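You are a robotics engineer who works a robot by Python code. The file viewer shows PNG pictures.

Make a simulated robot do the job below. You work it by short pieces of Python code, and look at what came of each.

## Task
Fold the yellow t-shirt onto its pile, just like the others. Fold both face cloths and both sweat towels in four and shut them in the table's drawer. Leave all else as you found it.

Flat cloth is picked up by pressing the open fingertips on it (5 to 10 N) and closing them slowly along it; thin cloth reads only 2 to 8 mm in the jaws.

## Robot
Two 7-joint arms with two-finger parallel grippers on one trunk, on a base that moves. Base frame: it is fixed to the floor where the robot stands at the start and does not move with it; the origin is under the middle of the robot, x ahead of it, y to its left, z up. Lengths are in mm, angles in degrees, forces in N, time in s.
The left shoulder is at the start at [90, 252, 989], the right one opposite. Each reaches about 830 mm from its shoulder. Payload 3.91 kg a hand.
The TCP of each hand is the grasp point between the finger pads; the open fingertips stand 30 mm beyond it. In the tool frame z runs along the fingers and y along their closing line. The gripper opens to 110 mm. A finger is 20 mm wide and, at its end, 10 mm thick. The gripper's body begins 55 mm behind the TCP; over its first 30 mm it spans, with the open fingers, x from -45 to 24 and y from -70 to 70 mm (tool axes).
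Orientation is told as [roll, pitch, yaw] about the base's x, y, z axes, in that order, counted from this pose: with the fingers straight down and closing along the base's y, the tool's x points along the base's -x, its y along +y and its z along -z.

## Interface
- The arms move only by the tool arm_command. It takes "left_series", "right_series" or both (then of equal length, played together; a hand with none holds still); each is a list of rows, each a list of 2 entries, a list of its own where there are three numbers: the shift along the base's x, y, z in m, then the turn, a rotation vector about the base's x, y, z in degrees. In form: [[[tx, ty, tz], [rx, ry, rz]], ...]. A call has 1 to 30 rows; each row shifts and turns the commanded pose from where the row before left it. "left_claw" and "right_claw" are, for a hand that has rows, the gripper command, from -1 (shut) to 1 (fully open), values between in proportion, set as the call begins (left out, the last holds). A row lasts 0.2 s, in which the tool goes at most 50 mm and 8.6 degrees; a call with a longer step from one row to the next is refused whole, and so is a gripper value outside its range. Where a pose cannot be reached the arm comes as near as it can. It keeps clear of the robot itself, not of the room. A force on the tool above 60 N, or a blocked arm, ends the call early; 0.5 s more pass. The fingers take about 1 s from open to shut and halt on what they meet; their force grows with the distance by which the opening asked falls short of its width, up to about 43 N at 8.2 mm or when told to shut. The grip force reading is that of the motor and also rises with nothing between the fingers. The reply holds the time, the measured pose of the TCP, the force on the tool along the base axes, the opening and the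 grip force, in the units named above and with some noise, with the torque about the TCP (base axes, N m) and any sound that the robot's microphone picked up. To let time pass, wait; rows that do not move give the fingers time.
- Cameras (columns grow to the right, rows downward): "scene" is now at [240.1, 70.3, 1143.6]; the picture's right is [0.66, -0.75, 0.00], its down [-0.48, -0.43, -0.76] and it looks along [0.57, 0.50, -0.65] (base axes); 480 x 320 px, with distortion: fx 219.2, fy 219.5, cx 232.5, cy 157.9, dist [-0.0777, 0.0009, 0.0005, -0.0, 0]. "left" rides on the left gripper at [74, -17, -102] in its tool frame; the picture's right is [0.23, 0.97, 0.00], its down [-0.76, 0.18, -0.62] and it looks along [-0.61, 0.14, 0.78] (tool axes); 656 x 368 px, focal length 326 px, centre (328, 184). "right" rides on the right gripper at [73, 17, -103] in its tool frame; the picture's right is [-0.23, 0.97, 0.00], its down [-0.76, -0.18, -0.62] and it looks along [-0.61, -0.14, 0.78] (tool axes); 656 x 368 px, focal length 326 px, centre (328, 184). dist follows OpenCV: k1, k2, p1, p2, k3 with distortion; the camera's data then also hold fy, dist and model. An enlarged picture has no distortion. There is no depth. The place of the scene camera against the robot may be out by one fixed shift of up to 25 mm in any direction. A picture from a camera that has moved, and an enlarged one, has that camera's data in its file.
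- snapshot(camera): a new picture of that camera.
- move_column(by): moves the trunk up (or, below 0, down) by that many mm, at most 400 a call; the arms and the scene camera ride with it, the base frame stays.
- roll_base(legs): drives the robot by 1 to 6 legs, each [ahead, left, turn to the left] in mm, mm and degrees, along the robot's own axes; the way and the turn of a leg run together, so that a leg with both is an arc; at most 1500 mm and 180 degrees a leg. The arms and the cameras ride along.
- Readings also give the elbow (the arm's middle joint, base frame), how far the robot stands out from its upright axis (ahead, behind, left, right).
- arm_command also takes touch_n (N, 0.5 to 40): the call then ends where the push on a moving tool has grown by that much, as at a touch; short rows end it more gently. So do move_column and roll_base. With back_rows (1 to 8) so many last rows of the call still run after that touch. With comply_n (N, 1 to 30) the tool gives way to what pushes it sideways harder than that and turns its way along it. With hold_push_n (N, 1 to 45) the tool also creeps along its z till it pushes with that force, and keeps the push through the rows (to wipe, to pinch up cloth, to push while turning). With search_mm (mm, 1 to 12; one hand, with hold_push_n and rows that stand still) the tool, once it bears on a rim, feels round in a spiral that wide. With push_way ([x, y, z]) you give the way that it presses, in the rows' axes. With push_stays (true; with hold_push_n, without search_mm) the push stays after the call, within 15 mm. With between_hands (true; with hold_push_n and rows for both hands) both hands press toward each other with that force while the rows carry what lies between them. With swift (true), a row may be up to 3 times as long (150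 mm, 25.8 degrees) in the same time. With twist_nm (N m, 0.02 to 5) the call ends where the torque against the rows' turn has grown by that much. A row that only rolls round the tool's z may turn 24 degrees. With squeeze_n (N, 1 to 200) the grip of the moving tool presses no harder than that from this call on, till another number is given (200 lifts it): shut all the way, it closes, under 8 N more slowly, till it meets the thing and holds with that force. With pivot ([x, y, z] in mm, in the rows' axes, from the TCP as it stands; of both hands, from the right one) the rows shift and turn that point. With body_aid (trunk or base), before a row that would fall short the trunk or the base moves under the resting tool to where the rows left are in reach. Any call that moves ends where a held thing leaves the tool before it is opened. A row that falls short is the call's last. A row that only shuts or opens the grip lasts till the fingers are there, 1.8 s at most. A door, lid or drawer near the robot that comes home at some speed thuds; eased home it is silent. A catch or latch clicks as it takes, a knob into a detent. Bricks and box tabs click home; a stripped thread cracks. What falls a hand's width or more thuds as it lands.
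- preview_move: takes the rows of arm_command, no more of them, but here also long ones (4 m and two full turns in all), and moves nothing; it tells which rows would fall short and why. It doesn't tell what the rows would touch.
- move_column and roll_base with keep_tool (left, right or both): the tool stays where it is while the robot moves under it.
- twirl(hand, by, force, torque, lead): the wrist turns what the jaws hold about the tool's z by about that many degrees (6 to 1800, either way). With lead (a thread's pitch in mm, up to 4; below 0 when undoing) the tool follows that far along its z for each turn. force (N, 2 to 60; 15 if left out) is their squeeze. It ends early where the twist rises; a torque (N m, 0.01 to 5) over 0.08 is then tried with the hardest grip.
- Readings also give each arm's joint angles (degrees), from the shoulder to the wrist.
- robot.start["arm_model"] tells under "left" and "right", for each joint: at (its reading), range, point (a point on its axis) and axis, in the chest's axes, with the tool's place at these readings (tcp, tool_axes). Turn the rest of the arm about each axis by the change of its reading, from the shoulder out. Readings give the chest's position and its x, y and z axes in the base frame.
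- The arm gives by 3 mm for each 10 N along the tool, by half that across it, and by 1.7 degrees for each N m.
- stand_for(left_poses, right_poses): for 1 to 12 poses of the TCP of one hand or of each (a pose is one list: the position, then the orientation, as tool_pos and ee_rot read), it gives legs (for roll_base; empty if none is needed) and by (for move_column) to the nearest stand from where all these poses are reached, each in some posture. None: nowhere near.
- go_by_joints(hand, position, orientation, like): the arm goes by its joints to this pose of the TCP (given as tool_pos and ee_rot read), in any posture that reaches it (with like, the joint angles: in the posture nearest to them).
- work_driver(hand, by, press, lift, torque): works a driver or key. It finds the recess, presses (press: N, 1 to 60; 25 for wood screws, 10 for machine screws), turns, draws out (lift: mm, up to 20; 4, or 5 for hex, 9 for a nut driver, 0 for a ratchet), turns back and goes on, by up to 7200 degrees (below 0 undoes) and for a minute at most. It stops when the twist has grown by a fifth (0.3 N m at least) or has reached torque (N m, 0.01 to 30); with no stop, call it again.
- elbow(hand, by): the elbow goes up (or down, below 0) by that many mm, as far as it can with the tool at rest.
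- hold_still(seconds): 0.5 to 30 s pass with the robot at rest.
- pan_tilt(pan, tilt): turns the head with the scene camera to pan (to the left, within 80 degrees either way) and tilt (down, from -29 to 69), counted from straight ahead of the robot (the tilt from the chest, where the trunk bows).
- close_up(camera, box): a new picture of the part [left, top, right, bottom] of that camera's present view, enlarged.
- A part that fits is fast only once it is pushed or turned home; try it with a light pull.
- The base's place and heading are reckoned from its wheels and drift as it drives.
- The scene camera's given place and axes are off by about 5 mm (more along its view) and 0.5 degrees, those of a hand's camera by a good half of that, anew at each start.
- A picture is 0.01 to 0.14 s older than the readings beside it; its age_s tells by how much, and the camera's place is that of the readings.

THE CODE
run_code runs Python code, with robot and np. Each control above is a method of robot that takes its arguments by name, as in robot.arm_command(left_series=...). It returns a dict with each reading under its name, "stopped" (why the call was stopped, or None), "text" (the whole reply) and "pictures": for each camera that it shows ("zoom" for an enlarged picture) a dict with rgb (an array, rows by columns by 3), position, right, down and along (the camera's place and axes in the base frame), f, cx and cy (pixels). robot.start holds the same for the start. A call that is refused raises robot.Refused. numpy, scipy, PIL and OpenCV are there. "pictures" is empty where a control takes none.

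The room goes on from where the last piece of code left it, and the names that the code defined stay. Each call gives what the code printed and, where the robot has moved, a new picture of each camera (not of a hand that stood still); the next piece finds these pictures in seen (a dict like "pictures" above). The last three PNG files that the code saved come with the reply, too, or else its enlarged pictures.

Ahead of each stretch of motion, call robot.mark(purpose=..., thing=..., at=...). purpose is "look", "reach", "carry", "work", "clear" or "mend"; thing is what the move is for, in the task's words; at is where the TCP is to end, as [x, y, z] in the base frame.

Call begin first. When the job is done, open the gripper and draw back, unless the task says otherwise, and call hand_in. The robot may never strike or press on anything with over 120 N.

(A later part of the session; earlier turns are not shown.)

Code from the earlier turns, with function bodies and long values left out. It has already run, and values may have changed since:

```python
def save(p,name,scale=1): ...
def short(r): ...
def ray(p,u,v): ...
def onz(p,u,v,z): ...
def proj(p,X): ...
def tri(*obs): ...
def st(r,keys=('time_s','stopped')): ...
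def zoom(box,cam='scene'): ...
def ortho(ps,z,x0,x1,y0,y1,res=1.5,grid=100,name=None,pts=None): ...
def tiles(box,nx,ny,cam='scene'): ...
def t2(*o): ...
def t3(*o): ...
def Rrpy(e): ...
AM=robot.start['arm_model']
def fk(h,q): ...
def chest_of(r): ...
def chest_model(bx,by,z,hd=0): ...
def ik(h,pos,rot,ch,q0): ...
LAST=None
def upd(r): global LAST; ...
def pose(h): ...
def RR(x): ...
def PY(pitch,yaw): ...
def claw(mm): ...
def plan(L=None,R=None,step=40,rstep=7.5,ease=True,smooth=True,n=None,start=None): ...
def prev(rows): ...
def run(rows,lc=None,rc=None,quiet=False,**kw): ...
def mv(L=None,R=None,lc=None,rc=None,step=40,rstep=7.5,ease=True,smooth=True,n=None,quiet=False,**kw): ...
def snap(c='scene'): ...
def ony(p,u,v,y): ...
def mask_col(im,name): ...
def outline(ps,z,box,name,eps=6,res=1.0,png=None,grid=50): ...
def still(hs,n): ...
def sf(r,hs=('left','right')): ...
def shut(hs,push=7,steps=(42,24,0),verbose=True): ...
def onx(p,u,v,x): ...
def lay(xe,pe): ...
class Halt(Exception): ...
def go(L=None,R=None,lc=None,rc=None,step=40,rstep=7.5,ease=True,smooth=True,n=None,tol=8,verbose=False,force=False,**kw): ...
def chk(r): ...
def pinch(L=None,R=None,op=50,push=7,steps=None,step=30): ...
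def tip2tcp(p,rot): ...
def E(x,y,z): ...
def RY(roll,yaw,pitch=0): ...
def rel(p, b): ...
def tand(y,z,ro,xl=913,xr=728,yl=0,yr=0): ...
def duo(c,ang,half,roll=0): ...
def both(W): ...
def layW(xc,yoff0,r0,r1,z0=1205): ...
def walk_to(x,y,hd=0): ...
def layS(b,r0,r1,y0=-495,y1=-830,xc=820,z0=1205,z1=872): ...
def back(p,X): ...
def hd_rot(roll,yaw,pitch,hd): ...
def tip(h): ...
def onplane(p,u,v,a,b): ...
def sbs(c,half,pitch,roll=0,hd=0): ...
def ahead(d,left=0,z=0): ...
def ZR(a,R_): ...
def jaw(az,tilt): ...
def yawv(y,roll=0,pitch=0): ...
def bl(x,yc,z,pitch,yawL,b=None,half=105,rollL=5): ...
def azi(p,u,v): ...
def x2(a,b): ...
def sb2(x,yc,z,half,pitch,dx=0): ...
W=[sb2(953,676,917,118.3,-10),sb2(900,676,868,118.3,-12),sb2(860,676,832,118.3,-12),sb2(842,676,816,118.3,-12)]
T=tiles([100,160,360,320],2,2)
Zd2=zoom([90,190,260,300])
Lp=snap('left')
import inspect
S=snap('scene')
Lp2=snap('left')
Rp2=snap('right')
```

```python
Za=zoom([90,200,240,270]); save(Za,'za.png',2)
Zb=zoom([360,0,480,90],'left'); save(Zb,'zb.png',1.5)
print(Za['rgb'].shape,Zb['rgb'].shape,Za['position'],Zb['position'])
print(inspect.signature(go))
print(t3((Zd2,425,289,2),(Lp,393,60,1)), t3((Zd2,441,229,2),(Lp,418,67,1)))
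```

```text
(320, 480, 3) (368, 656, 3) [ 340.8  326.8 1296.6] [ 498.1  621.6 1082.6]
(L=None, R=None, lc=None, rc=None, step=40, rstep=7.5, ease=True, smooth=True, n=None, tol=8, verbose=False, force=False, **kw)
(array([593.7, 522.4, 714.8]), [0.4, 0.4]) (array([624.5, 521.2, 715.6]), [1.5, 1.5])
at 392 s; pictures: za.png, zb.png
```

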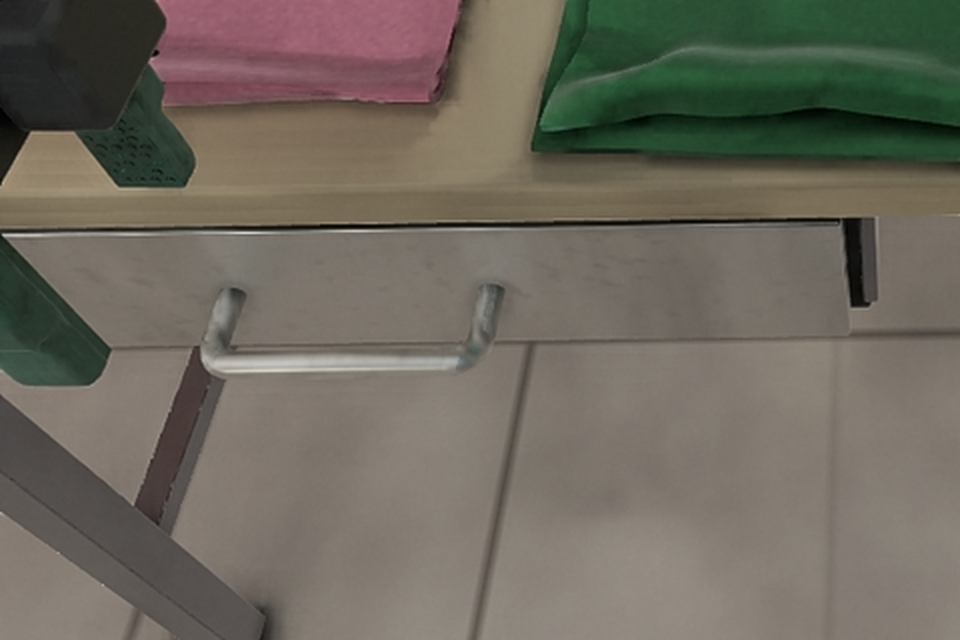

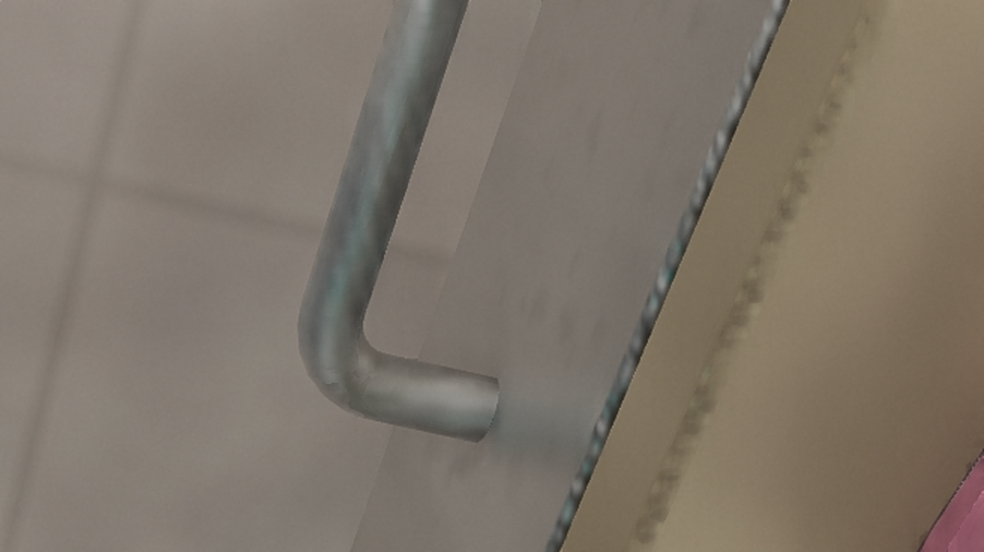

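```python
print('bend',t3((Za,470,361,2),(Zb,326,382,1.5)))
print('root',t3((Za,491,290,2),(Zb,486,410,1.5)))
for z in (712,716,720):
  print(z,[onz(Za,u/2,v/2,z).round() for u,v in [(213,362),(470,361),(232,294),(491,290)]],[onz(Zb,u/1.5,v/1.5,z).round() for u,v in [(326,382),(486,410),(430,0)]])
for x in (624,628):
  print([onx(Za,u/2,v/2,x) for u,v in [(840,222),(849,334),(300,232),(300,344),(862,303)]])
print(LAST['left_joint angles'])
print(robot.start['arm_model']['left']['range'] if 'range' in robot.start['arm_model']['left'] else AM['left']['range'])
```

```text
bend (array([592.2, 521.6, 718.5]), [1.0, 1.0])
root (array([625.6, 521.4, 713.8]), [0.9, 0.9])
712 [array([594., 639., 712.]), array([594., 524., 712.]), array([626., 642., 712.]), array([627., 522., 712.])] [array([595., 519., 712.]), array([625., 521., 712.]), array([590., 582., 712.])]
716 [array([592., 637., 716.]), array([592., 523., 716.]), array([624., 639., 716.]), array([625., 521., 716.])] [array([594., 521., 716.]), array([624., 522., 716.]), array([589., 582., 716.])]
720 [array([591., 634., 720.]), array([591., 521., 720.]), array([622., 637., 720.]), array([623., 519., 720.])] [array([593., 522., 720.]), array([623., 523., 720.]), array([588., 582., 720.])]
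[array([624., 357., 780.]), array([624., 357., 671.]), array([624., 589., 773.]), array([624., 625., 663.]), array([624., 350., 704.])]
[array([628., 357., 772.]), array([628., 357., 662.]), array([628., 593., 766.]), array([628., 630., 654.]), array([628., 350., 696.])]
[104.9, 53.7, -70.7, 129.6, 91.3, -102.0, -15.2]
[[-66.0, 170.0], [-23.0, 147.0], [-147.0, 147.0], [2.0, 144.0], [-164.0, 164.0], [-115.0, 115.0], [-172.0, 172.0]]
at 392 s; pictures: none, as the robot has not moved
```

```python
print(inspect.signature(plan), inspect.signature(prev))
ch=chest_of(LAST) if len(inspect.signature(chest_of).parameters) else chest_of()
q=LAST['left_joint angles']
for pitch in (-78,-65):
  qq=q
  for p,pt in [((520,560,880),-35),((525,575,770),pitch+10),((545,579,726),pitch),((578,579,719),pitch),((450,579,719),pitch),((350,579,719),pitch),((260,579,719),pitch)]:
    r=ik('left',p,RY(0,-90,pt),ch,qq); qq=r[0]; print(p,pt,r)
W=[((520,562,880),RY(0,-90,-35)),((525,576,770),RY(0,-90,-68)),((545,579,726),RY(0,-90,-78)),((578,579,719),RY(0,-90,-78)),((260,579,719),RY(0,-90,-78))]
rows=plan(W,None,40)
print({k:len(v) for k,v in rows.items()})
print(prev(rows))
```

```text
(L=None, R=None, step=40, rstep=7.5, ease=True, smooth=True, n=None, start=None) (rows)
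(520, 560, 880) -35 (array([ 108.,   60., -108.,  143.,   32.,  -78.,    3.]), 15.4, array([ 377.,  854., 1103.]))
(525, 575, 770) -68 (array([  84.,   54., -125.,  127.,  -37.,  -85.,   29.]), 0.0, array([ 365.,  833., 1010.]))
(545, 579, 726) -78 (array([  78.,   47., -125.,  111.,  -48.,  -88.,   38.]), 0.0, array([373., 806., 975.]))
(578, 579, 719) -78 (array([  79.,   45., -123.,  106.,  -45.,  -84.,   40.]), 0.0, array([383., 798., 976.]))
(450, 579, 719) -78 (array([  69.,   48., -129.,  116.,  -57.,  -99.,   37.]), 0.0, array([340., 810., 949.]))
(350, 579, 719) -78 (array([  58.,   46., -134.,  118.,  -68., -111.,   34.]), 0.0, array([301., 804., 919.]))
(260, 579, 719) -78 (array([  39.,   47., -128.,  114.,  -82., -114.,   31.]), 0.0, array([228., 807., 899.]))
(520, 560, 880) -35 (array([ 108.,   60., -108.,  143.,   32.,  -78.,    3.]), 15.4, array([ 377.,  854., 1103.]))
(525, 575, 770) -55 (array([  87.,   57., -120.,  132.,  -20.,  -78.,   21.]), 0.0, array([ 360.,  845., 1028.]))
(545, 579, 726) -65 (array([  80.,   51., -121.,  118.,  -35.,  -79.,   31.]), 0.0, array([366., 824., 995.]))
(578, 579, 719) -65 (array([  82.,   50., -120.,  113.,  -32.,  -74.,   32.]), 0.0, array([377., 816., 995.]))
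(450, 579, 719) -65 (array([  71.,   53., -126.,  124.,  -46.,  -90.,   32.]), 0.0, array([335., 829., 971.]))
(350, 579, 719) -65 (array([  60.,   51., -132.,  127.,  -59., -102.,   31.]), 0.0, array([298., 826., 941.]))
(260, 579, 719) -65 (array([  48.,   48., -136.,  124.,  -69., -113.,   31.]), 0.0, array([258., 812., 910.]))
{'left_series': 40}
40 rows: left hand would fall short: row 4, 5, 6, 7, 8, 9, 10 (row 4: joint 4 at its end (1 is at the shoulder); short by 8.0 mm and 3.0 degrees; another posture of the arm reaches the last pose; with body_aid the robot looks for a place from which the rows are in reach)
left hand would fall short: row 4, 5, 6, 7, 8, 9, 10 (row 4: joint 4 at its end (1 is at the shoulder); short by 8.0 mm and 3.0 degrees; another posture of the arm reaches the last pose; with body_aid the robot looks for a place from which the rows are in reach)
at 392 s; pictures: scene
```

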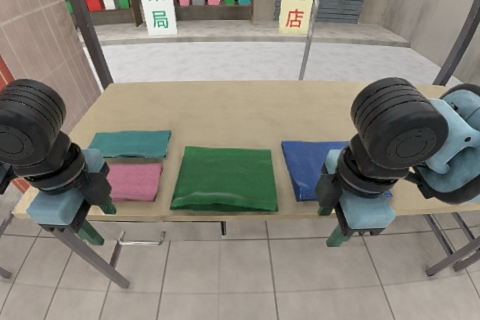

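```python
W=[((530,560,870),RY(0,-90,-10)),((538,572,775),RY(0,-90,-42)),((540,579,733),RY(0,-90,-72))]
rows=plan(W,None,40); print(prev(rows))
robot.mark(purpose='reach',thing='drawer handle',at=[580,579,720])
go(L=W,lc=36,step=40)
Zb=snap('left'); save(Zb,'l.png',1.5)
```

```text
13 rows: every row is in reach
every row is in reach
t=395.1 stop=None l: p=[540.0, 578.7, 732.6] F=[-3.1, 0.4, 1.4] o=36.4 gf=0.0 | r: p=[508.5, 167.9, 978.7] F=[0.6, -0.1, -0.3] o=45.5 gf=0.0
at 395 s; pictures: scene, left, l.png
```

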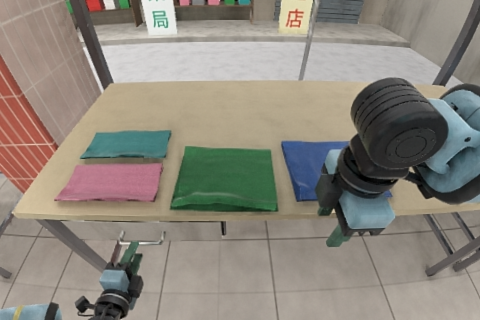

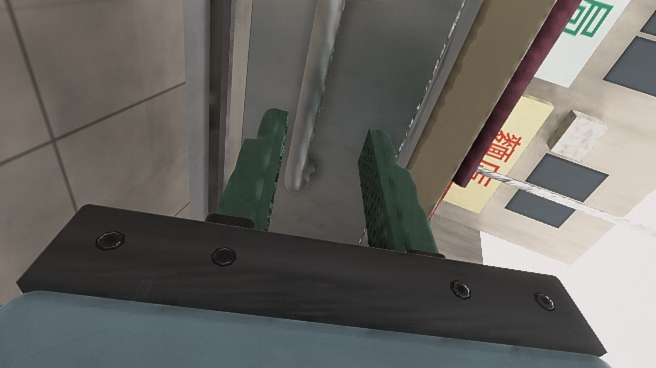

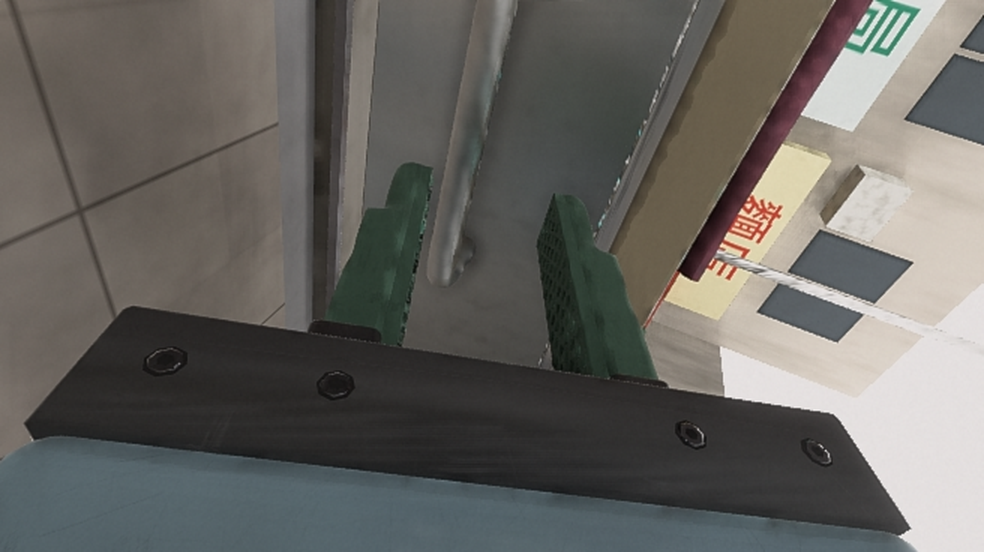

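```python
for x in (588,592,596):
    print(x,[ (lambda o,d:(o+d*(x-o[0])/d[0]).round(1))(*ray(Zb,u/1.5,v/1.5)) for u,v in [(497,0),(470,130),(440,275)]])
print(t3((Lp2,393,60,1),(Zb,440,274,1.5)))
print(t3((Za,470,361,2),(Zb,440,274,1.5)))
print(LAST['left_joint angles'])
```

```text
588 [array([588. , 628.5, 706. ]), array([588. , 589.7, 706.2]), array([588. , 527.1, 706.6])]
592 [array([592. , 627.8, 704.9]), array([592. , 588. , 705.1]), array([592. , 523.7, 705.5])]
596 [array([596. , 627.2, 703.8]), array([596. , 586.3, 704. ]), array([596. , 520.4, 704.4])]
(array([596.4, 520. , 704.1]), [0.4, 0.4])
(array([594.8, 524.3, 706. ]), [2.1, 2.1])
[56.1, 55.0, -94.7, 116.7, -48.8, -72.6, 23.0]
at 395 s; pictures: none, as the robot has not moved
```

```python
p,Rr=pose('left')
for s in (-18.2,18.2):
    X=np.array(LAST['left_tool_pos'])+RY(0,-90,-72).apply([0,s,-30]); print(X.round(),np.array(proj(Zb,X)[:2])*1.5)
go(L=[((556,579,718),None),((582,579,709),None)],step=20)
chk(robot.arm_command(left_series=[[[0,0,0],[0,0,0]]]*4,left_claw=-1,squeeze_n=200))
robot.mark(purpose='work',thing='drawer',at=[350,579,709])
r=upd(robot.arm_command(left_series=[[[-0.005,0,0],[0,0,0]]]*4,touch_n=25)); print(r['stopped']); st(r)
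```

```text
[563. 579. 706.] [434.11822482 189.01397474]
[574. 579. 741.] [549.06154307 212.74241653]
t=396.2 stop=None l: p=[582.2, 579.7, 710.0] F=[-3.2, 0.3, 1.6] o=36.4 gf=0.0 | r: p=[508.6, 167.9, 978.7] F=[0.6, 0.1, -0.3] o=45.5 gf=0.1
t=397.6 stop=None
left: p=[581.9, 579.5, 709.5] rot=[71.8, 0.0, -90.0] F=[-3.0, 0.3, 1.8] open=11.5 gf=43.0 j=[57.9, 51.1, -92.4, 107.5, -46.8, -66.9, 25.0] el=[312.0, 818.9, 941.9]
right: p=[508.5, 167.9, 978.7] rot=[-0.3, -0.1, 89.5] F=[0.5, -0.1, -0.1] open=45.5 gf=0.0 j=[107.0, 42.5, -73.9, 128.4, 90.3, -101.7, -4.8] el=[450.0, -129.0, 1105.0]
base=[126.3, 326.8, 0.1] chest=[171.7, 327.8, 1149.5] cx=[0.8955, -0.0035, -0.4451] trav=[-404.0, 111.0] out=[490.0, 290.0, 560.0, 530.0] head=[-0.1, 45.0]
left joints allow a turn about the tool's z of: [220.0, -280.0]
stops so far: 2, the hardest at 77 N
None
t=398.8 stop=None
left: p=[562.9, 579.1, 709.7] rot=[71.8, 0.0, -90.0] F=[-0.8, -0.9, 1.3] open=11.5 gf=43.6 j=[57.4, 52.0, -94.5, 109.9, -48.3, -69.5, 25.6] el=[307.0, 823.1, 943.0]
right: p=[508.5, 167.8, 978.7] rot=[-0.2, -0.1, 89.5] F=[0.6, 0.0, -0.2] open=45.5 gf=0.0 j=[107.1, 42.5, -73.8, 128.5, 90.4, -101.8, -4.7] el=[451.0, -129.1, 1105.0]
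base=[126.3, 326.8, 0.1] chest=[171.8, 327.6, 1148.6] cx=[0.8949, -0.0035, -0.4463] trav=[-404.0, 111.0] out=[470.0, 290.0, 560.0, 530.0] head=[-0.1, 45.0]
left joints allow a turn about the tool's z of: [220.0, -280.0]
stops so far: 2, the hardest at 77 N
at 399 s; pictures: scene, left
```

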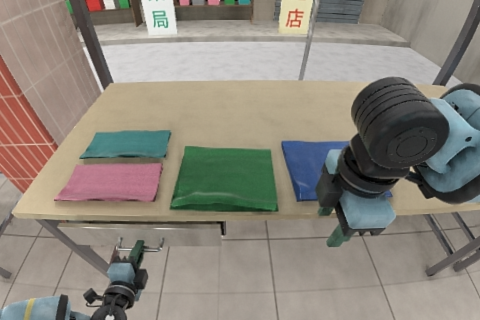

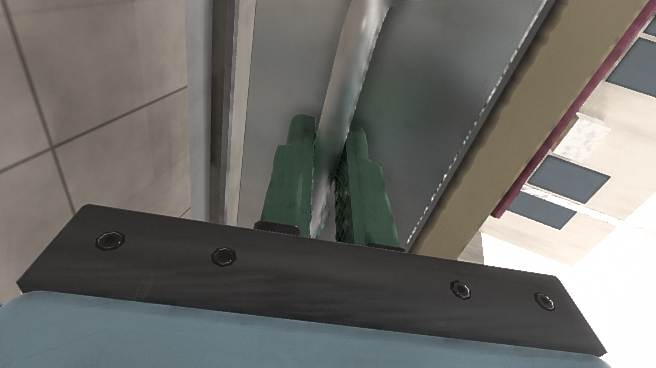

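```python
steps=[8,14,18,20,20,20,20,20,18,15,12,8,5,2]
rows=[[[-s/1000,0,0],[0,0,0]] for s in steps]
print(sum(steps), robot.preview_move(left_series=rows)['text'][:200])
r=upd(robot.arm_command(left_series=rows,comply_n=8)); print(r['stopped']); st(r)
S=snap(); save(S,'s.png',2)
```

```text
200 every row is in reach
None
t=401.9 stop=None
left: p=[362.7, 576.7, 709.5] rot=[72.0, -0.3, -90.1] F=[-0.3, -7.0, 1.6] open=11.5 gf=43.2 j=[34.6, 55.8, -101.4, 120.2, -72.3, -88.2, 27.2] el=[216.1, 838.1, 930.0]
right: p=[508.7, 167.6, 978.6] rot=[-0.3, -0.1, 89.5] F=[0.4, 0.2, -0.3] open=45.5 gf=0.1 j=[107.1, 42.5, -73.8, 128.5, 90.4, -101.8, -4.7] el=[451.0, -129.1, 1105.0]
base=[126.3, 326.8, 0.1] chest=[171.9, 327.3, 1148.6] cx=[0.8948, -0.0034, -0.4464] trav=[-404.0, 111.0] out=[440.0, 290.0, 580.0, 530.0] head=[-0.1, 45.0]
left joints allow a turn about the tool's z of: [200.0, -140.0]
stops so far: 2, the hardest at 77 N
at 402 s; pictures: scene, left, s.png
```

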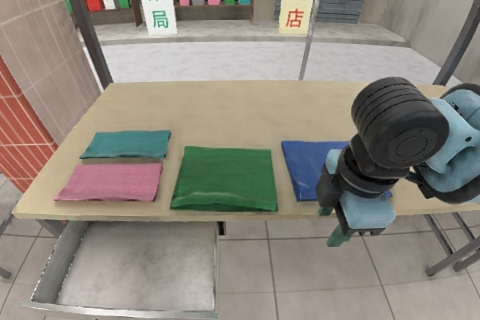

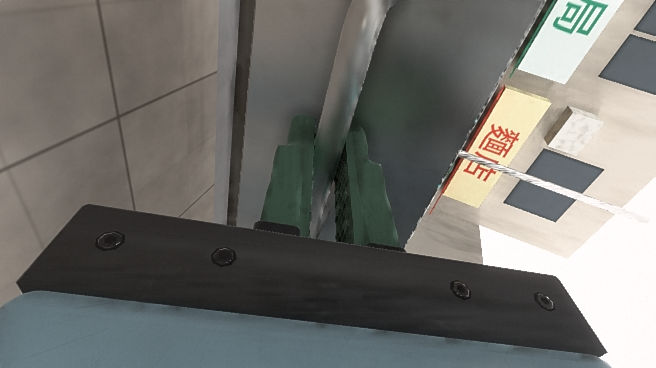

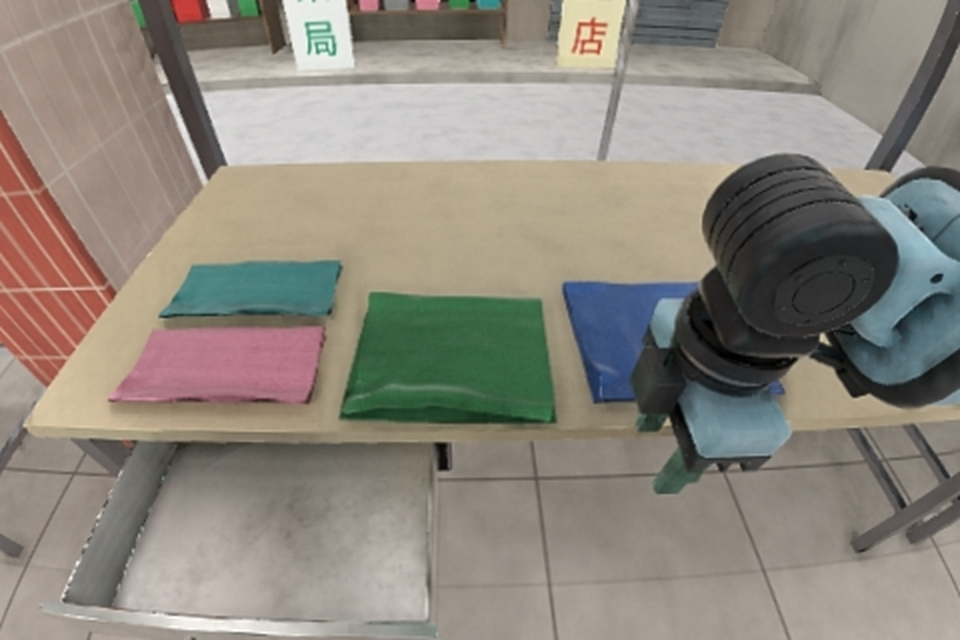

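```python
Zc=zoom([10,200,235,320]); save(Zc,'zc.png',2)
print(Zc['rgb'].shape, Zc['position'])
for z in (755,765,775):
    print('rim',z,[onz(S,u/2,v/2,z).round() for u,v in [(64,600),(138,444),(436,444),(435,620)]])
for z in (655,665,675):
    print('floor',z,[onz(S,u/2,v/2,z).round() for u,v in [(114,604),(178,446),(430,446),(428,618)]])
```

```text
(320, 480, 3) [ 341.5  326.5 1295.9]
rim 755 [array([426., 786., 755.]), array([630., 787., 755.]), array([637., 365., 755.]), array([429., 358., 755.])]
rim 765 [array([424., 777., 765.]), array([625., 778., 765.]), array([632., 364., 765.]), array([428., 357., 765.])]
rim 775 [array([423., 769., 775.]), array([619., 770., 775.]), array([626., 363., 775.]), array([426., 357., 775.])]
floor 655 [array([445., 793., 655.]), array([682., 799., 655.]), array([688., 381., 655.]), array([448., 373., 655.])]
floor 665 [array([443., 786., 665.]), array([677., 791., 665.]), array([683., 380., 665.]), array([446., 372., 665.])]
floor 675 [array([441., 778., 675.]), array([672., 784., 675.]), array([678., 379., 675.]), array([445., 371., 675.])]
at 402 s; pictures: zc.png
```

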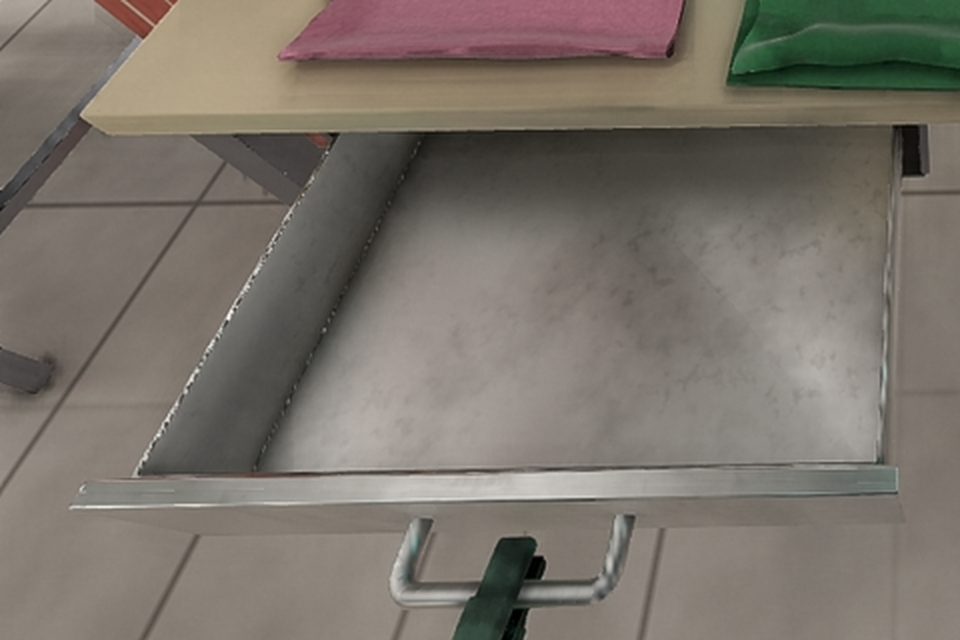

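```python
rows=[[[-0.005,-0.00012,0],[0,0,0]]]*15
r=upd(robot.arm_command(left_series=rows,touch_n=12)); print(r['stopped']); st(r)
from itertools import product
ql=[105,54,-71,130,91,-102,-15]; qr=LAST['right_joint angles']
for bx,cz in ((126,1149),(126,1080),(200,1149),(200,1080),(230,1100)):
    ch=chest_model(bx,327,cz)
    print(bx,cz)
    for nm,h,p,rot in [('pink0','left',(735,675,833),RY(0,0)),('pink180','left',(735,675,833),RY(0,-180)),('teal0','left',(901,682,833),RY(0,0)),('teal180','left',(901,682,833),RY(0,-180)),
        ('gfarL','left',(850,337,833),RY(0,-180)),('gnearR','right',(671,337,833),RY(0,0)),('layL','left',(480,712,700),RY(0,-90,-15)),('layR','right',(480,413,700),RY(0,90,-15))]:
        print('   ',nm,ik(h,p,rot,ch,ql if h=='left' else qr))
```

```text
None
t=405.4 stop=None
left: p=[287.5, 575.7, 709.4] rot=[72.1, -0.3, -90.1] F=[-0.5, -5.0, 1.6] open=11.5 gf=43.2 j=[27.0, 54.2, -106.1, 118.0, -81.0, -95.8, 28.4] el=[185.0, 833.0, 921.9]
right: p=[508.7, 167.7, 978.5] rot=[-0.2, -0.1, 89.5] F=[0.6, 0.1, -0.4] open=45.5 gf=0.0 j=[107.0, 42.5, -73.9, 128.5, 90.3, -101.8, -4.8] el=[451.0, -129.1, 1105.0]
base=[126.3, 326.8, 0.1] chest=[171.8, 327.4, 1148.9] cx=[0.895, -0.0034, -0.446] trav=[-404.0, 111.0] out=[440.0, 290.0, 580.0, 530.0] head=[-0.1, 45.0]
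left joints allow a turn about the tool's z of: [200.0, -140.0]
stops so far: 2, the hardest at 77 N
126 1149
    pink0 (array([ 94.,  38., -77.,  61.,  77., -84.,  22.]), 0.0, array([ 441.,  762., 1059.]))
    pink180 (array([  97.,   39.,  -83.,   61.,   81.,  -82., -157.]), 0.0, array([ 444.,  764., 1072.]))
    teal0 (array([ 99.,  12., -47.,  11.,  47., -76.,  -4.]), 85.7, array([ 500.,  625., 1085.]))
    teal180 (array([ 103.,   18.,  -95.,   23.,   90.,  -71., -171.]), 90.9, array([ 496.,  653., 1088.]))
    gfarL (array([ 102.,  -14.,  -87.,   11.,   82.,  -74., -155.]), 72.0, array([ 484.,  468., 1085.]))
    gnearR (array([ 94.,   3., -82.,  64.,  71., -88.,  60.]), 0.0, array([ 493.,   86., 1041.]))
    layL (array([ 71.,  75., -94., 117.,  41., -49., -28.]), 0.0, array([ 258.,  893., 1065.]))
    layR (array([  80.,   -2., -104.,   90.,   42.,  -82.,   11.]), 0.0, array([451., 114., 958.]))
126 1080
    pink0 (array([104.,  43., -73.,  72.,  78., -93.,  27.]), 0.0, array([ 448.,  787., 1012.]))
    pink180 (array([ 108.,   44.,  -80.,   72.,   82.,  -90., -153.]), 0.0, array([ 449.,  790., 1027.]))
    teal0 (array([113.,  13., -75.,  11.,  75., -81.,  -3.]), 62.9, array([ 523.,  627., 1047.]))
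    teal180 (array([ 115.,   20.,  -93.,   25.,   90.,  -79., -171.]), 69.5, array([ 516.,  662., 1050.]))
    gfarL (array([ 115.,  -15.,  -94.,   11.,   92.,  -81., -154.]), 49.9, array([ 506.,  464., 1047.]))
    gnearR (array([105.,   6., -78.,  74.,  74., -96.,  66.]), 0.0, array([519.,  70., 997.]))
    layL (array([ 81.,  84., -91., 129.,  47., -55., -31.]), 0.0, array([ 243.,  907., 1032.]))
    layR (array([ 91.,  -1., -99., 101.,  47., -91.,  15.]), 0.0, array([484., 110., 911.]))
200 1149
    pink0 (array([ 89.,  51., -76.,  86.,  76., -85.,  34.]), 0.0, array([ 464.,  819., 1057.]))
    pink180 (array([  95.,   52.,  -84.,   86.,   80.,  -81., -146.]), 0.0, array([ 468.,  822., 1075.]))
    teal0 (array([ 98.,  13., -46.,  11.,  48., -81.,  -5.]), 24.2, array([ 573.,  630., 1082.]))
    teal180 (array([ 102.,   22.,  -93.,   29.,   90.,  -76., -171.]), 32.9, array([ 563.,  677., 1086.]))
    gfarL (array([ 101.,  -16.,  -87.,   11.,   81.,  -79., -152.]), 14.0, array([ 553.,  457., 1081.]))
    gnearR (array([ 89.,   9., -80.,  85.,  67., -94.,  73.]), 0.0, array([ 557.,   50., 1016.]))
    layL (array([  67.,   82., -100.,  126.,   27.,  -47.,  -18.]), 0.0, array([ 297.,  905., 1085.]))
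    layR (array([  76.,   -3., -107.,   99.,   37.,  -88.,   21.]), 0.0, array([510., 120., 938.]))
200 1080
    pink0 (array([100.,  55., -71.,  94.,  79., -94.,  37.]), 0.0, array([ 472.,  836., 1009.]))
    pink180 (array([ 104.,   56.,  -78.,   94.,   82.,  -91., -143.]), 0.0, array([ 473.,  838., 1024.]))
    teal0 (array([112.,  14., -68.,  11.,  69., -88.,  -4.]), 1.1, array([ 596.,  633., 1045.]))
    teal180 (array([ 115.,   25.,  -91.,   33.,   90.,  -84., -171.]), 12.1, array([ 581.,  691., 1048.]))
    gfarL (array([ 112.,   -8.,  -84.,   31.,   81.,  -88., -142.]), 0.0, array([ 591.,  504., 1037.]))
    gnearR (array([ 101.,   10.,  -76.,   93.,   73., -101.,   79.]), 0.0, array([586.,  44., 974.]))
    layL (array([ 79.,  93., -99., 139.,  35., -52., -23.]), 0.0, array([ 274.,  913., 1058.]))
    layR (array([  87.,   -4., -103.,  109.,   43.,  -98.,   25.]), 0.0, array([544., 126., 891.]))
230 1100
    pink0 (array([ 93.,  58., -69., 100.,  78., -92.,  39.]), 0.0, array([ 478.,  847., 1019.]))
    pink180 (array([ 100.,   59.,  -80.,  100.,   81.,  -88., -140.]), 0.0, array([ 481.,  850., 1040.]))
    teal0 (array([106.,  28., -77.,  40.,  78., -88.,  11.]), 0.0, array([ 594.,  711., 1041.]))
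    teal180 (array([ 108.,   29.,  -83.,   40.,   83.,  -86., -169.]), 0.0, array([ 595.,  713., 1048.]))
    gfarL (array([ 110.,   -1.,  -89.,   46.,   84.,  -86., -133.]), 0.0, array([ 621.,  542., 1049.]))
    gnearR (array([  95.,   11.,  -77.,   98.,   70., -101.,   82.]), 0.0, array([603.,  40., 976.]))
    layL (array([  75.,   93., -104.,  139.,   26.,  -49.,  -18.]), 0.0, array([ 297.,  913., 1076.]))
    layR (array([  82.,   -5., -106.,  109.,   40.,  -98.,   27.]), 0.0, array([557., 131., 895.]))
at 405 s; pictures: scene, left
```

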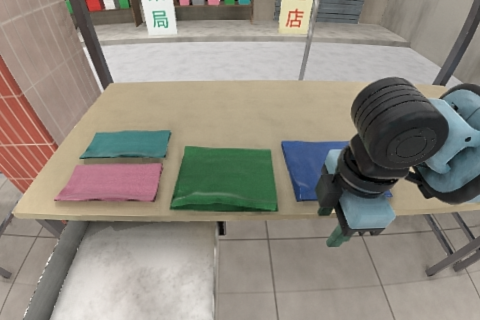

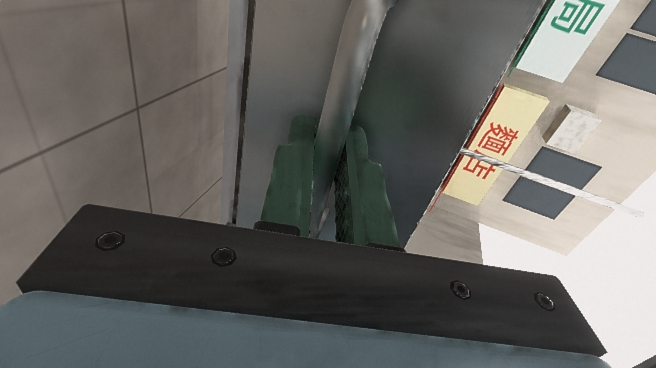

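```python
T=tiles([20,110,300,225],2,1)
for nm,box in (('pink',(620,840,500,860)),('teal',(800,1010,500,860)),('green',(620,910,160,510))):
    outline(T,806,box,nm,res=0.7,eps=4,png=None)
ortho(T,806,600,1020,150,900,res=0.8,grid=50,name='o.png')
def ikpath(h,W,ch,q):
    for p,rot in W:
        r=ik(h,p,rot,ch,q); q=r[0]; print('  ',np.round(p),r)
W=[((248,578,722),RY(0,-90,-72)),((250,630,800),RY(-15,-85,-62)),((300,690,870),RY(-25,-70,-42)),((450,710,890),RY(-20,-45,-15)),((620,690,890),RY(-5,-12,0)),((733,675,868),RY(0,0,0))]
ikpath('left',W,chest_of(LAST),LAST['left_joint angles'])
rows=plan(W,None,45); print(prev(rows))
```

```text
pink poly [[804, 824], [729, 815], [668, 824], [671, 533], [762, 541], [779, 537], [810, 545]] area 38998 rect (739, 680) 143 293 89.8
teal poly [[967, 831], [911, 824], [833, 827], [838, 708], [836, 541], [958, 545], [975, 552], [976, 707]] area 38312 rect (904, 685) 143 290 89.7
green poly [[888, 483], [645, 486], [640, 208], [869, 201], [875, 398]] area 66458 rect (762, 345) 285 246 2.0
   [248 578 722] (array([  23.,   54., -109.,  118.,  -86., -100.,   28.]), 0.0, array([168., 833., 923.]))
   [250 630 800] (array([  24.,   78., -113.,  138.,  -89.,  -87.,   50.]), 0.0, array([ 177.,  900., 1046.]))
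   [300 690 870] (array([  84.,  131., -130.,  143., -136.,  -12.,  143.]), 32.4, array([  11.,  846., 1231.]))
   [450 710 890] (array([101., 105., -94., 136., -91.,  51., 166.]), 0.0, array([ 139.,  909., 1152.]))
   [620 690 890] (array([ 143.,   50., -146.,   84.,  -51.,   59.,  171.]), 76.7, array([ 404.,  824., 1217.]))
   [733 675 868] (array([ 123.,   24., -146.,   38.,  -35.,   71.,  171.]), 73.0, array([ 503.,  698., 1151.]))
22 rows: left hand would fall short: row 6, 7, 8, 9, 10, 11, 12, 13, 14, 15, 16, 17, 18, 19, 20, 21, 22 (row 6: joint 4 at its end (1 is at the shoulder); short by 9.0 mm and 2.0 degrees; another posture of the arm reaches the last pose; with body_aid the robot looks for a place from which the rows are in reach)
left hand would fall short: row 6, 7, 8, 9, 10, 11, 12, 13, 14, 15, 16, 17, 18, 19, 20, 21, 22 (row 6: joint 4 at its end (1 is at the shoulder); short by 9.0 mm and 2.0 degrees; another posture of the arm reaches the last pose; with body_aid the robot looks for a place from which the rows are in reach)
at 405 s; pictures: scene, o.png
```

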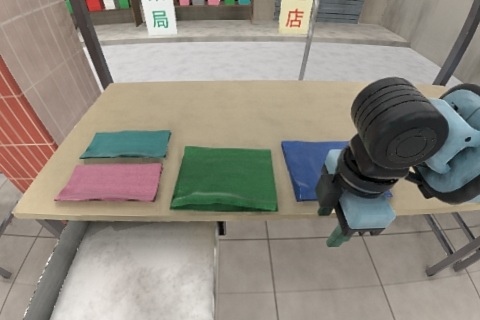

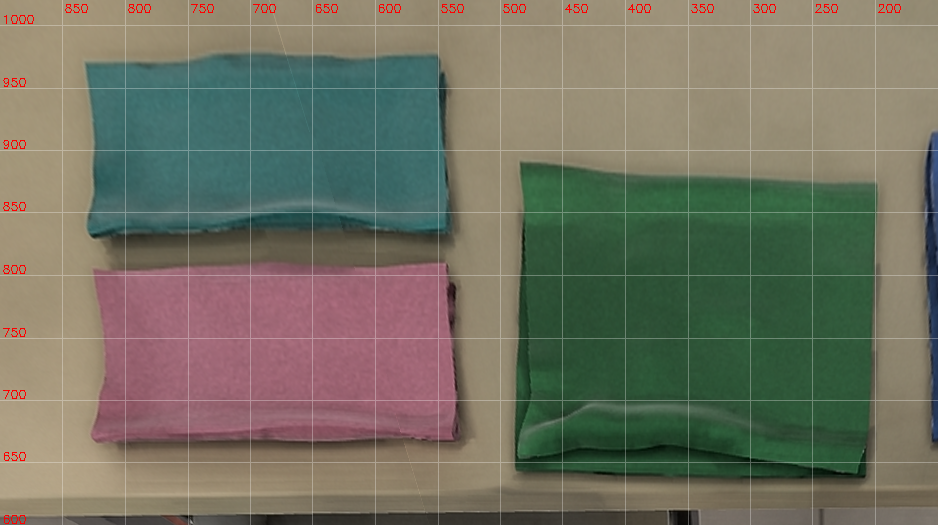

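```python
W=[((250,580,720),RY(0,-90,-72)),((255,625,805),RY(0,-90,-84)),((335,680,864),RY(0,-88,-88)),((490,730,872),RY(-6,-75,-78)),((625,725,885),RY(-8,-45,-50)),((715,690,892),RY(-3,-12,-14)),((736,677,876),RY(0,0,0))]
ikpath('left',W,chest_of(LAST),LAST['left_joint angles'])
rows=plan(W,None,45); print(prev(rows))
# the path's points
p=np.array(LAST['left_tool_pos']); 
for rw in rows['left_series']:
    p=p+np.array(rw[0])*1000; print(p.round(),end=' ')
```

```text
[250 580 720] (array([  23.,   54., -108.,  118.,  -85., -100.,   28.]), 0.0, array([169., 833., 924.]))
   [255 625 805] (array([  22.,   66., -110.,  127., -101., -105.,   28.]), 0.0, array([170., 871., 979.]))
   [335 680 864] (array([  30.,   84., -104.,  137.,  -96.,  -96.,   39.]), 0.0, array([ 189.,  907., 1075.]))
   [490 730 872] (array([ 47.,  95., -85., 136., -63., -62.,  64.]), 0.0, array([ 196.,  913., 1138.]))
   [625 725 885] (array([ 73.,  85., -71., 123.,  27., -36.,  29.]), 0.0, array([ 240.,  908., 1108.]))
   [715 690 892] (array([ 92.,  55., -66.,  89.,  71., -80.,  20.]), 0.0, array([ 392.,  835., 1063.]))
   [736 677 876] (array([ 97.,  42., -69.,  70.,  74., -92.,  25.]), 0.0, array([ 445.,  781., 1061.]))
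26 rows: every row is in reach
every row is in reach
[261. 577. 714.] [250. 587. 736.] [253. 609. 779.] [258. 631. 813.] [283. 653. 841.] [321. 673. 861.] [358. 690. 866.] [400. 708. 868.] [444. 722. 870.] [482. 730. 872.] [511. 730. 874.] [538. 729. 876.] [561. 729. 878.] [583. 728. 881.] [603. 727. 883.] [621. 725. 885.] [638. 723. 886.] [653. 719. 888.] [668. 714. 889.] [682. 708. 890.] [694. 701. 891.] [706. 695. 892.] [716. 689. 892.] [725. 684. 888.] [733. 679. 880.] [736. 677. 876.]
at 405 s; pictures: scene
```

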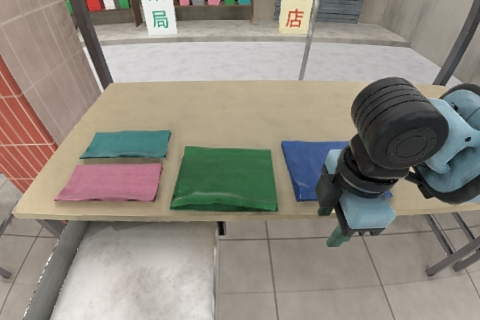

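```python
robot.mark(purpose='clear',thing='drawer handle',at=[250,580,720])
chk(robot.arm_command(left_series=[[[0,0,0],[0,0,0]]]*2,left_claw=claw(40)))
robot.mark(purpose='reach',thing='pink face cloth',at=[736,677,835])
go(L=W,lc=56,step=45)
Lp=snap('left'); save(Lp,'l.png',1.5)
outline([Lp],806,(620,840,500,860),'pink',res=0.7,eps=4,png='o.png')
```

```text
t=407.1 stop=None
left: p=[287.2, 575.8, 709.4] rot=[72.1, -0.3, -90.1] F=[-3.1, 0.2, 1.4] open=39.6 gf=0.1 j=[26.9, 54.1, -106.1, 118.0, -81.0, -95.8, 28.4] el=[185.1, 831.9, 921.9]
right: p=[508.5, 167.9, 978.7] rot=[-0.3, -0.1, 89.5] F=[0.5, 0.1, -0.4] open=45.5 gf=0.1 j=[107.1, 42.5, -73.9, 128.5, 90.3, -101.8, -4.8] el=[451.0, -129.1, 1105.0]
base=[126.3, 326.8, 0.1] chest=[171.6, 327.7, 1148.9] cx=[0.8951, -0.0035, -0.4458] trav=[-403.0, 111.0] out=[440.0, 290.0, 580.0, 530.0] head=[-0.1, 45.0]
left joints allow a turn about the tool's z of: [200.0, -140.0]
stops so far: 2, the hardest at 77 N
t=412.8 stop=None l: p=[735.9, 678.8, 876.3] F=[0.3, -0.2, 0.3] o=55.6 gf=0.0 | r: p=[508.4, 168.0, 978.7] F=[0.5, -0.1, -0.3] o=45.5 gf=0.0
pink poly [[808, 543], [804, 607], [774, 619], [770, 628], [748, 639], [753, 647], [806, 644], [805, 734], [775, 719], [750, 719], [748, 726], [770, 748], [772, 758], [802, 783], [802, 824], [724, 813], [661, 822], [664, 780], [720, 537]] area 29358 rect (739, 682) 141 289 86.8
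at 413 s; pictures: scene, left, l.png, o.png
```

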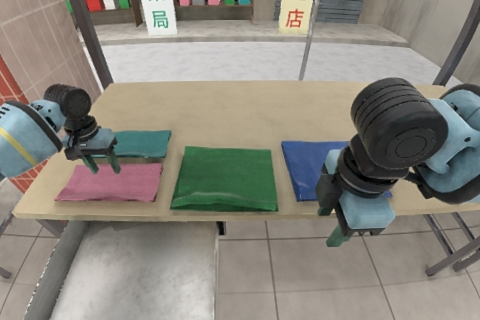

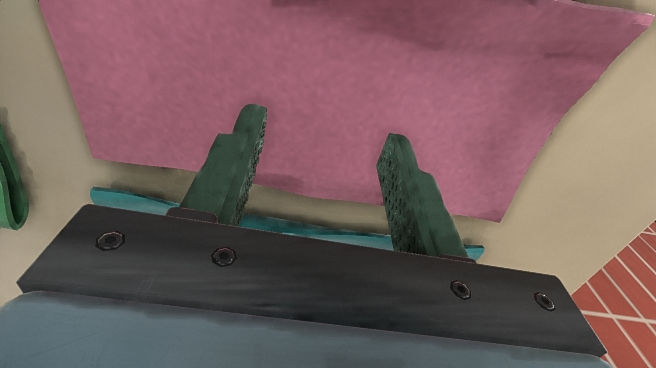

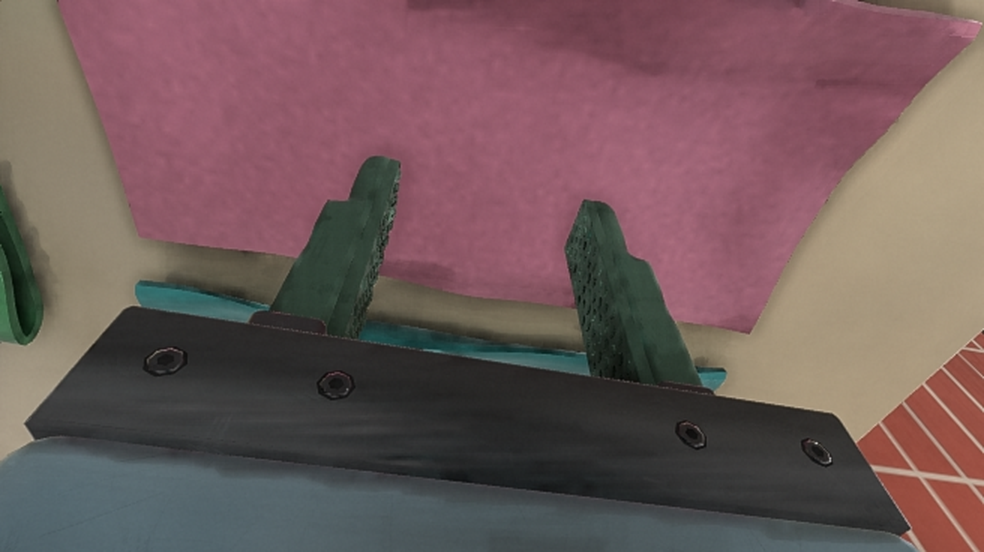

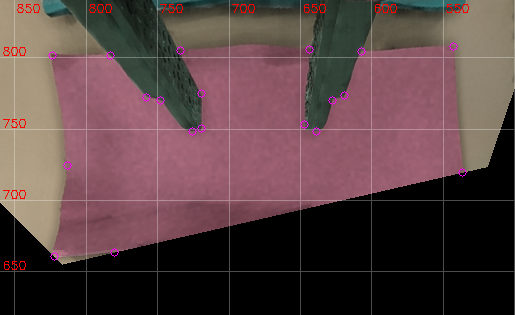

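```python
pinch(L=[((734,679,843),RY(0,0))],op=56)
print(LAST['left_opening'],LAST['left_tool_pos'])
robot.mark(purpose='work',thing='pink face cloth',at=[730,679,975])
go(L=[((734,679,900),None),((730,679,975),None)],step=25)
Z=zoom([30,90,200,203]); save(Z,'z.png',2)
```

```text
t=413.6 stop=None l: p=[734.9, 678.5, 842.7] F=[0.2, -0.5, 0.2] o=55.6 gf=0.1 | r: p=[508.5, 167.9, 978.7] F=[0.7, -0.1, -0.2] o=45.5 gf=0.0
t=414.6 stop=None l: p=[734.6, 678.8, 838.0] F=[-0.7, 0.0, 5.6] o=55.6 gf=0.4
t=417.6 stop=None l: p=[735.1, 678.7, 839.2] F=[0.3, 0.1, 6.9] o=9.5 gf=40.7
9.5 [735.1, 678.7, 839.2]
t=419.4 stop=None l: p=[729.1, 679.1, 970.1] F=[0.1, -0.4, -0.4] o=8.5 gf=36.5 | r: p=[508.5, 167.9, 978.7] F=[0.6, 0.0, -0.3] o=45.5 gf=0.1
at 420 s; pictures: scene, left, z.png
```

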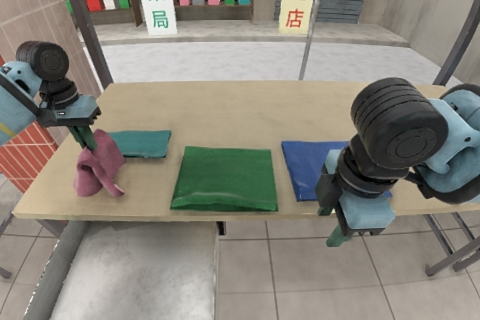

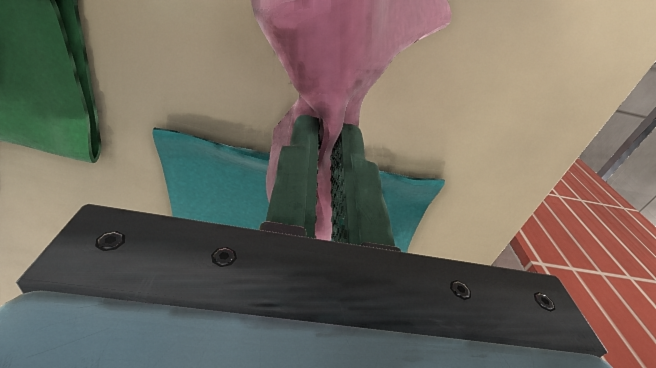

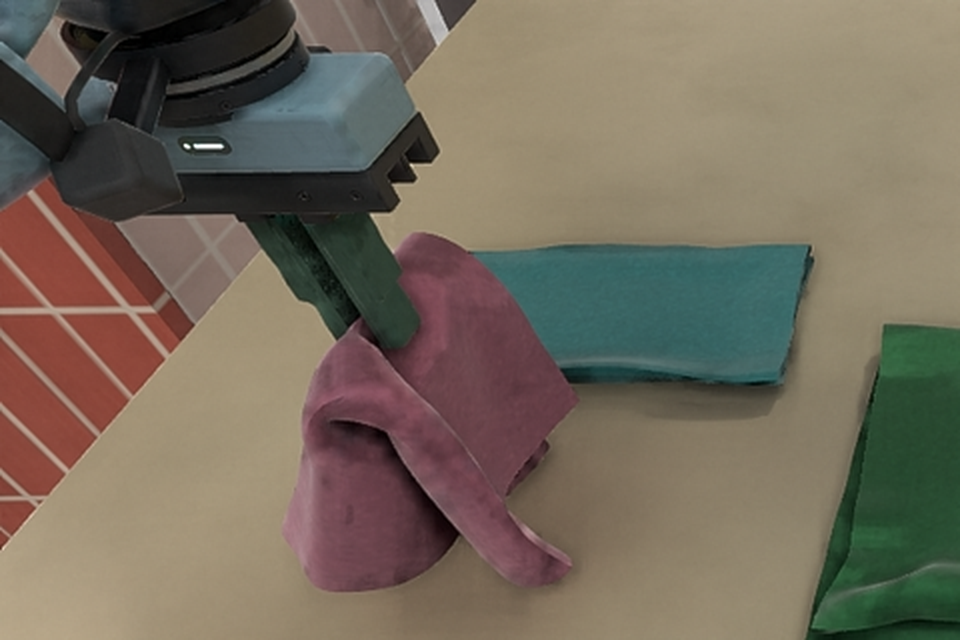

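```python
Z=zoom([55,115,145,205]); save(Z,'z.png',2)
Zl=zoom([200,0,500,250],'left'); save(Zl,'zl.png',1.5)
Lp=snap('left')
print(Z['rgb'].shape, Z['position'], Lp['position'])
Z1=zoom([30,90,200,203])
for nm,(u,v) in dict(rcorner_near=(570,565),rcorner_far=(577,400),lbottom=(320,588),lfar=(283,530),apex=(330,405),ridgefar=(420,235),ridge_near=(355,330)).items():
    print(nm,[onz(Z1,u/2,v/2,z).round() for z in (802,830,860,900,940,960)])
```

```text
(320, 480, 3) [ 340.9  326.9 1296.7] [ 655.8  662.6 1073. ]
rcorner_near [array([700., 626., 802.]), array([679., 609., 830.]), array([657., 591., 860.]), array([628., 567., 900.]), array([599., 542., 940.]), array([585., 530., 960.])]
rcorner_far [array([825., 665., 802.]), array([797., 646., 830.]), array([768., 625., 860.]), array([729., 598., 900.]), array([690., 571., 940.]), array([670., 557., 960.])]
lbottom [array([685., 754., 802.]), array([666., 730., 830.]), array([645., 704., 860.]), array([617., 669., 900.]), array([589., 635., 940.]), array([575., 617., 960.])]
lfar [array([724., 794., 802.]), array([702., 768., 830.]), array([679., 739., 860.]), array([648., 701., 900.]), array([617., 664., 940.]), array([602., 645., 960.])]
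apex [array([821., 816., 802.]), array([794., 789., 830.]), array([765., 759., 860.]), array([726., 719., 900.]), array([687., 680., 940.]), array([668., 660., 960.])]
ridgefar [array([993., 837., 802.]), array([956., 808., 830.]), array([917., 777., 860.]), array([864., 736., 900.]), array([811., 695., 940.]), array([785., 674., 960.])]
ridge_near [array([890., 834., 802.]), array([859., 806., 830.]), array([826., 775., 860.]), array([781., 734., 900.]), array([737., 693., 940.]), array([715., 672., 960.])]
at 421 s; pictures: z.png, zl.png
```

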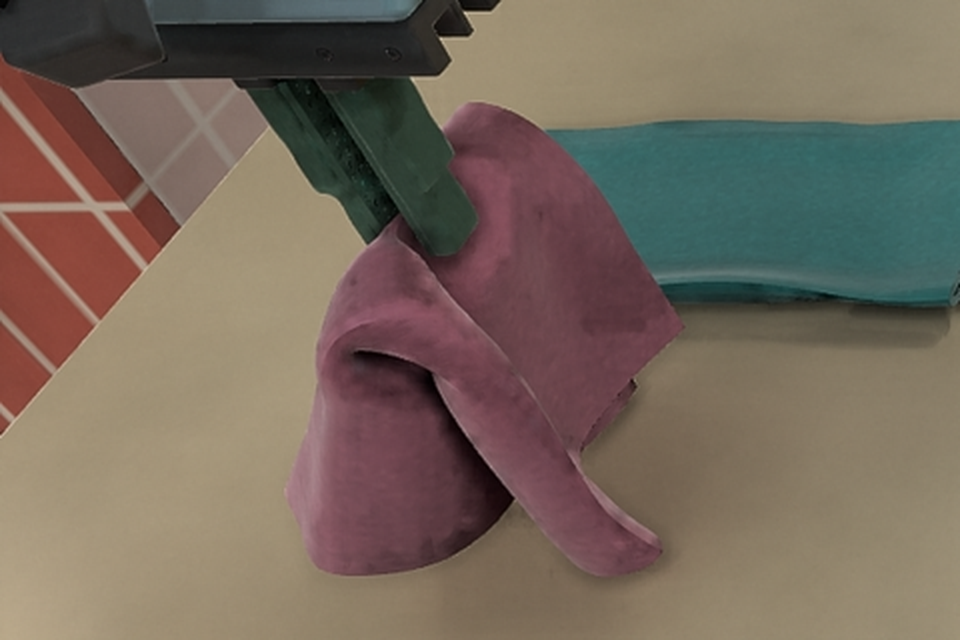

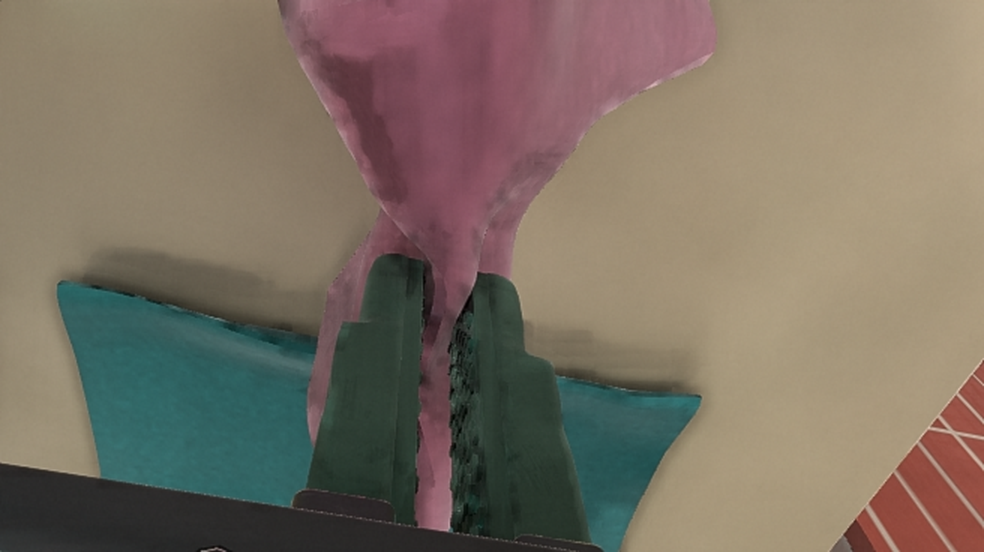

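```python
def TW(p,rot): return (tip2tcp(p,rot),rot)
robot.mark(purpose='carry',thing='pink face cloth',at=[730,705,985])
W=[TW((735,685,962),RY(0,-25,0)),TW((745,698,968),RY(0,-65,-10)),TW((750,705,958),RY(0,-90,-32))]
go(L=W,step=25,rstep=7)
Z=zoom([40,90,190,200]); save(Z,'z.png',2)
```

```text
t=424.9 stop=None l: p=[733.8, 705.2, 983.6] F=[-1.1, 0.2, 0.5] o=7.6 gf=32.1 | r: p=[508.6, 167.9, 978.7] F=[0.8, 0.3, -0.6] o=45.5 gf=0.0
at 425 s; pictures: scene, left, z.png
```

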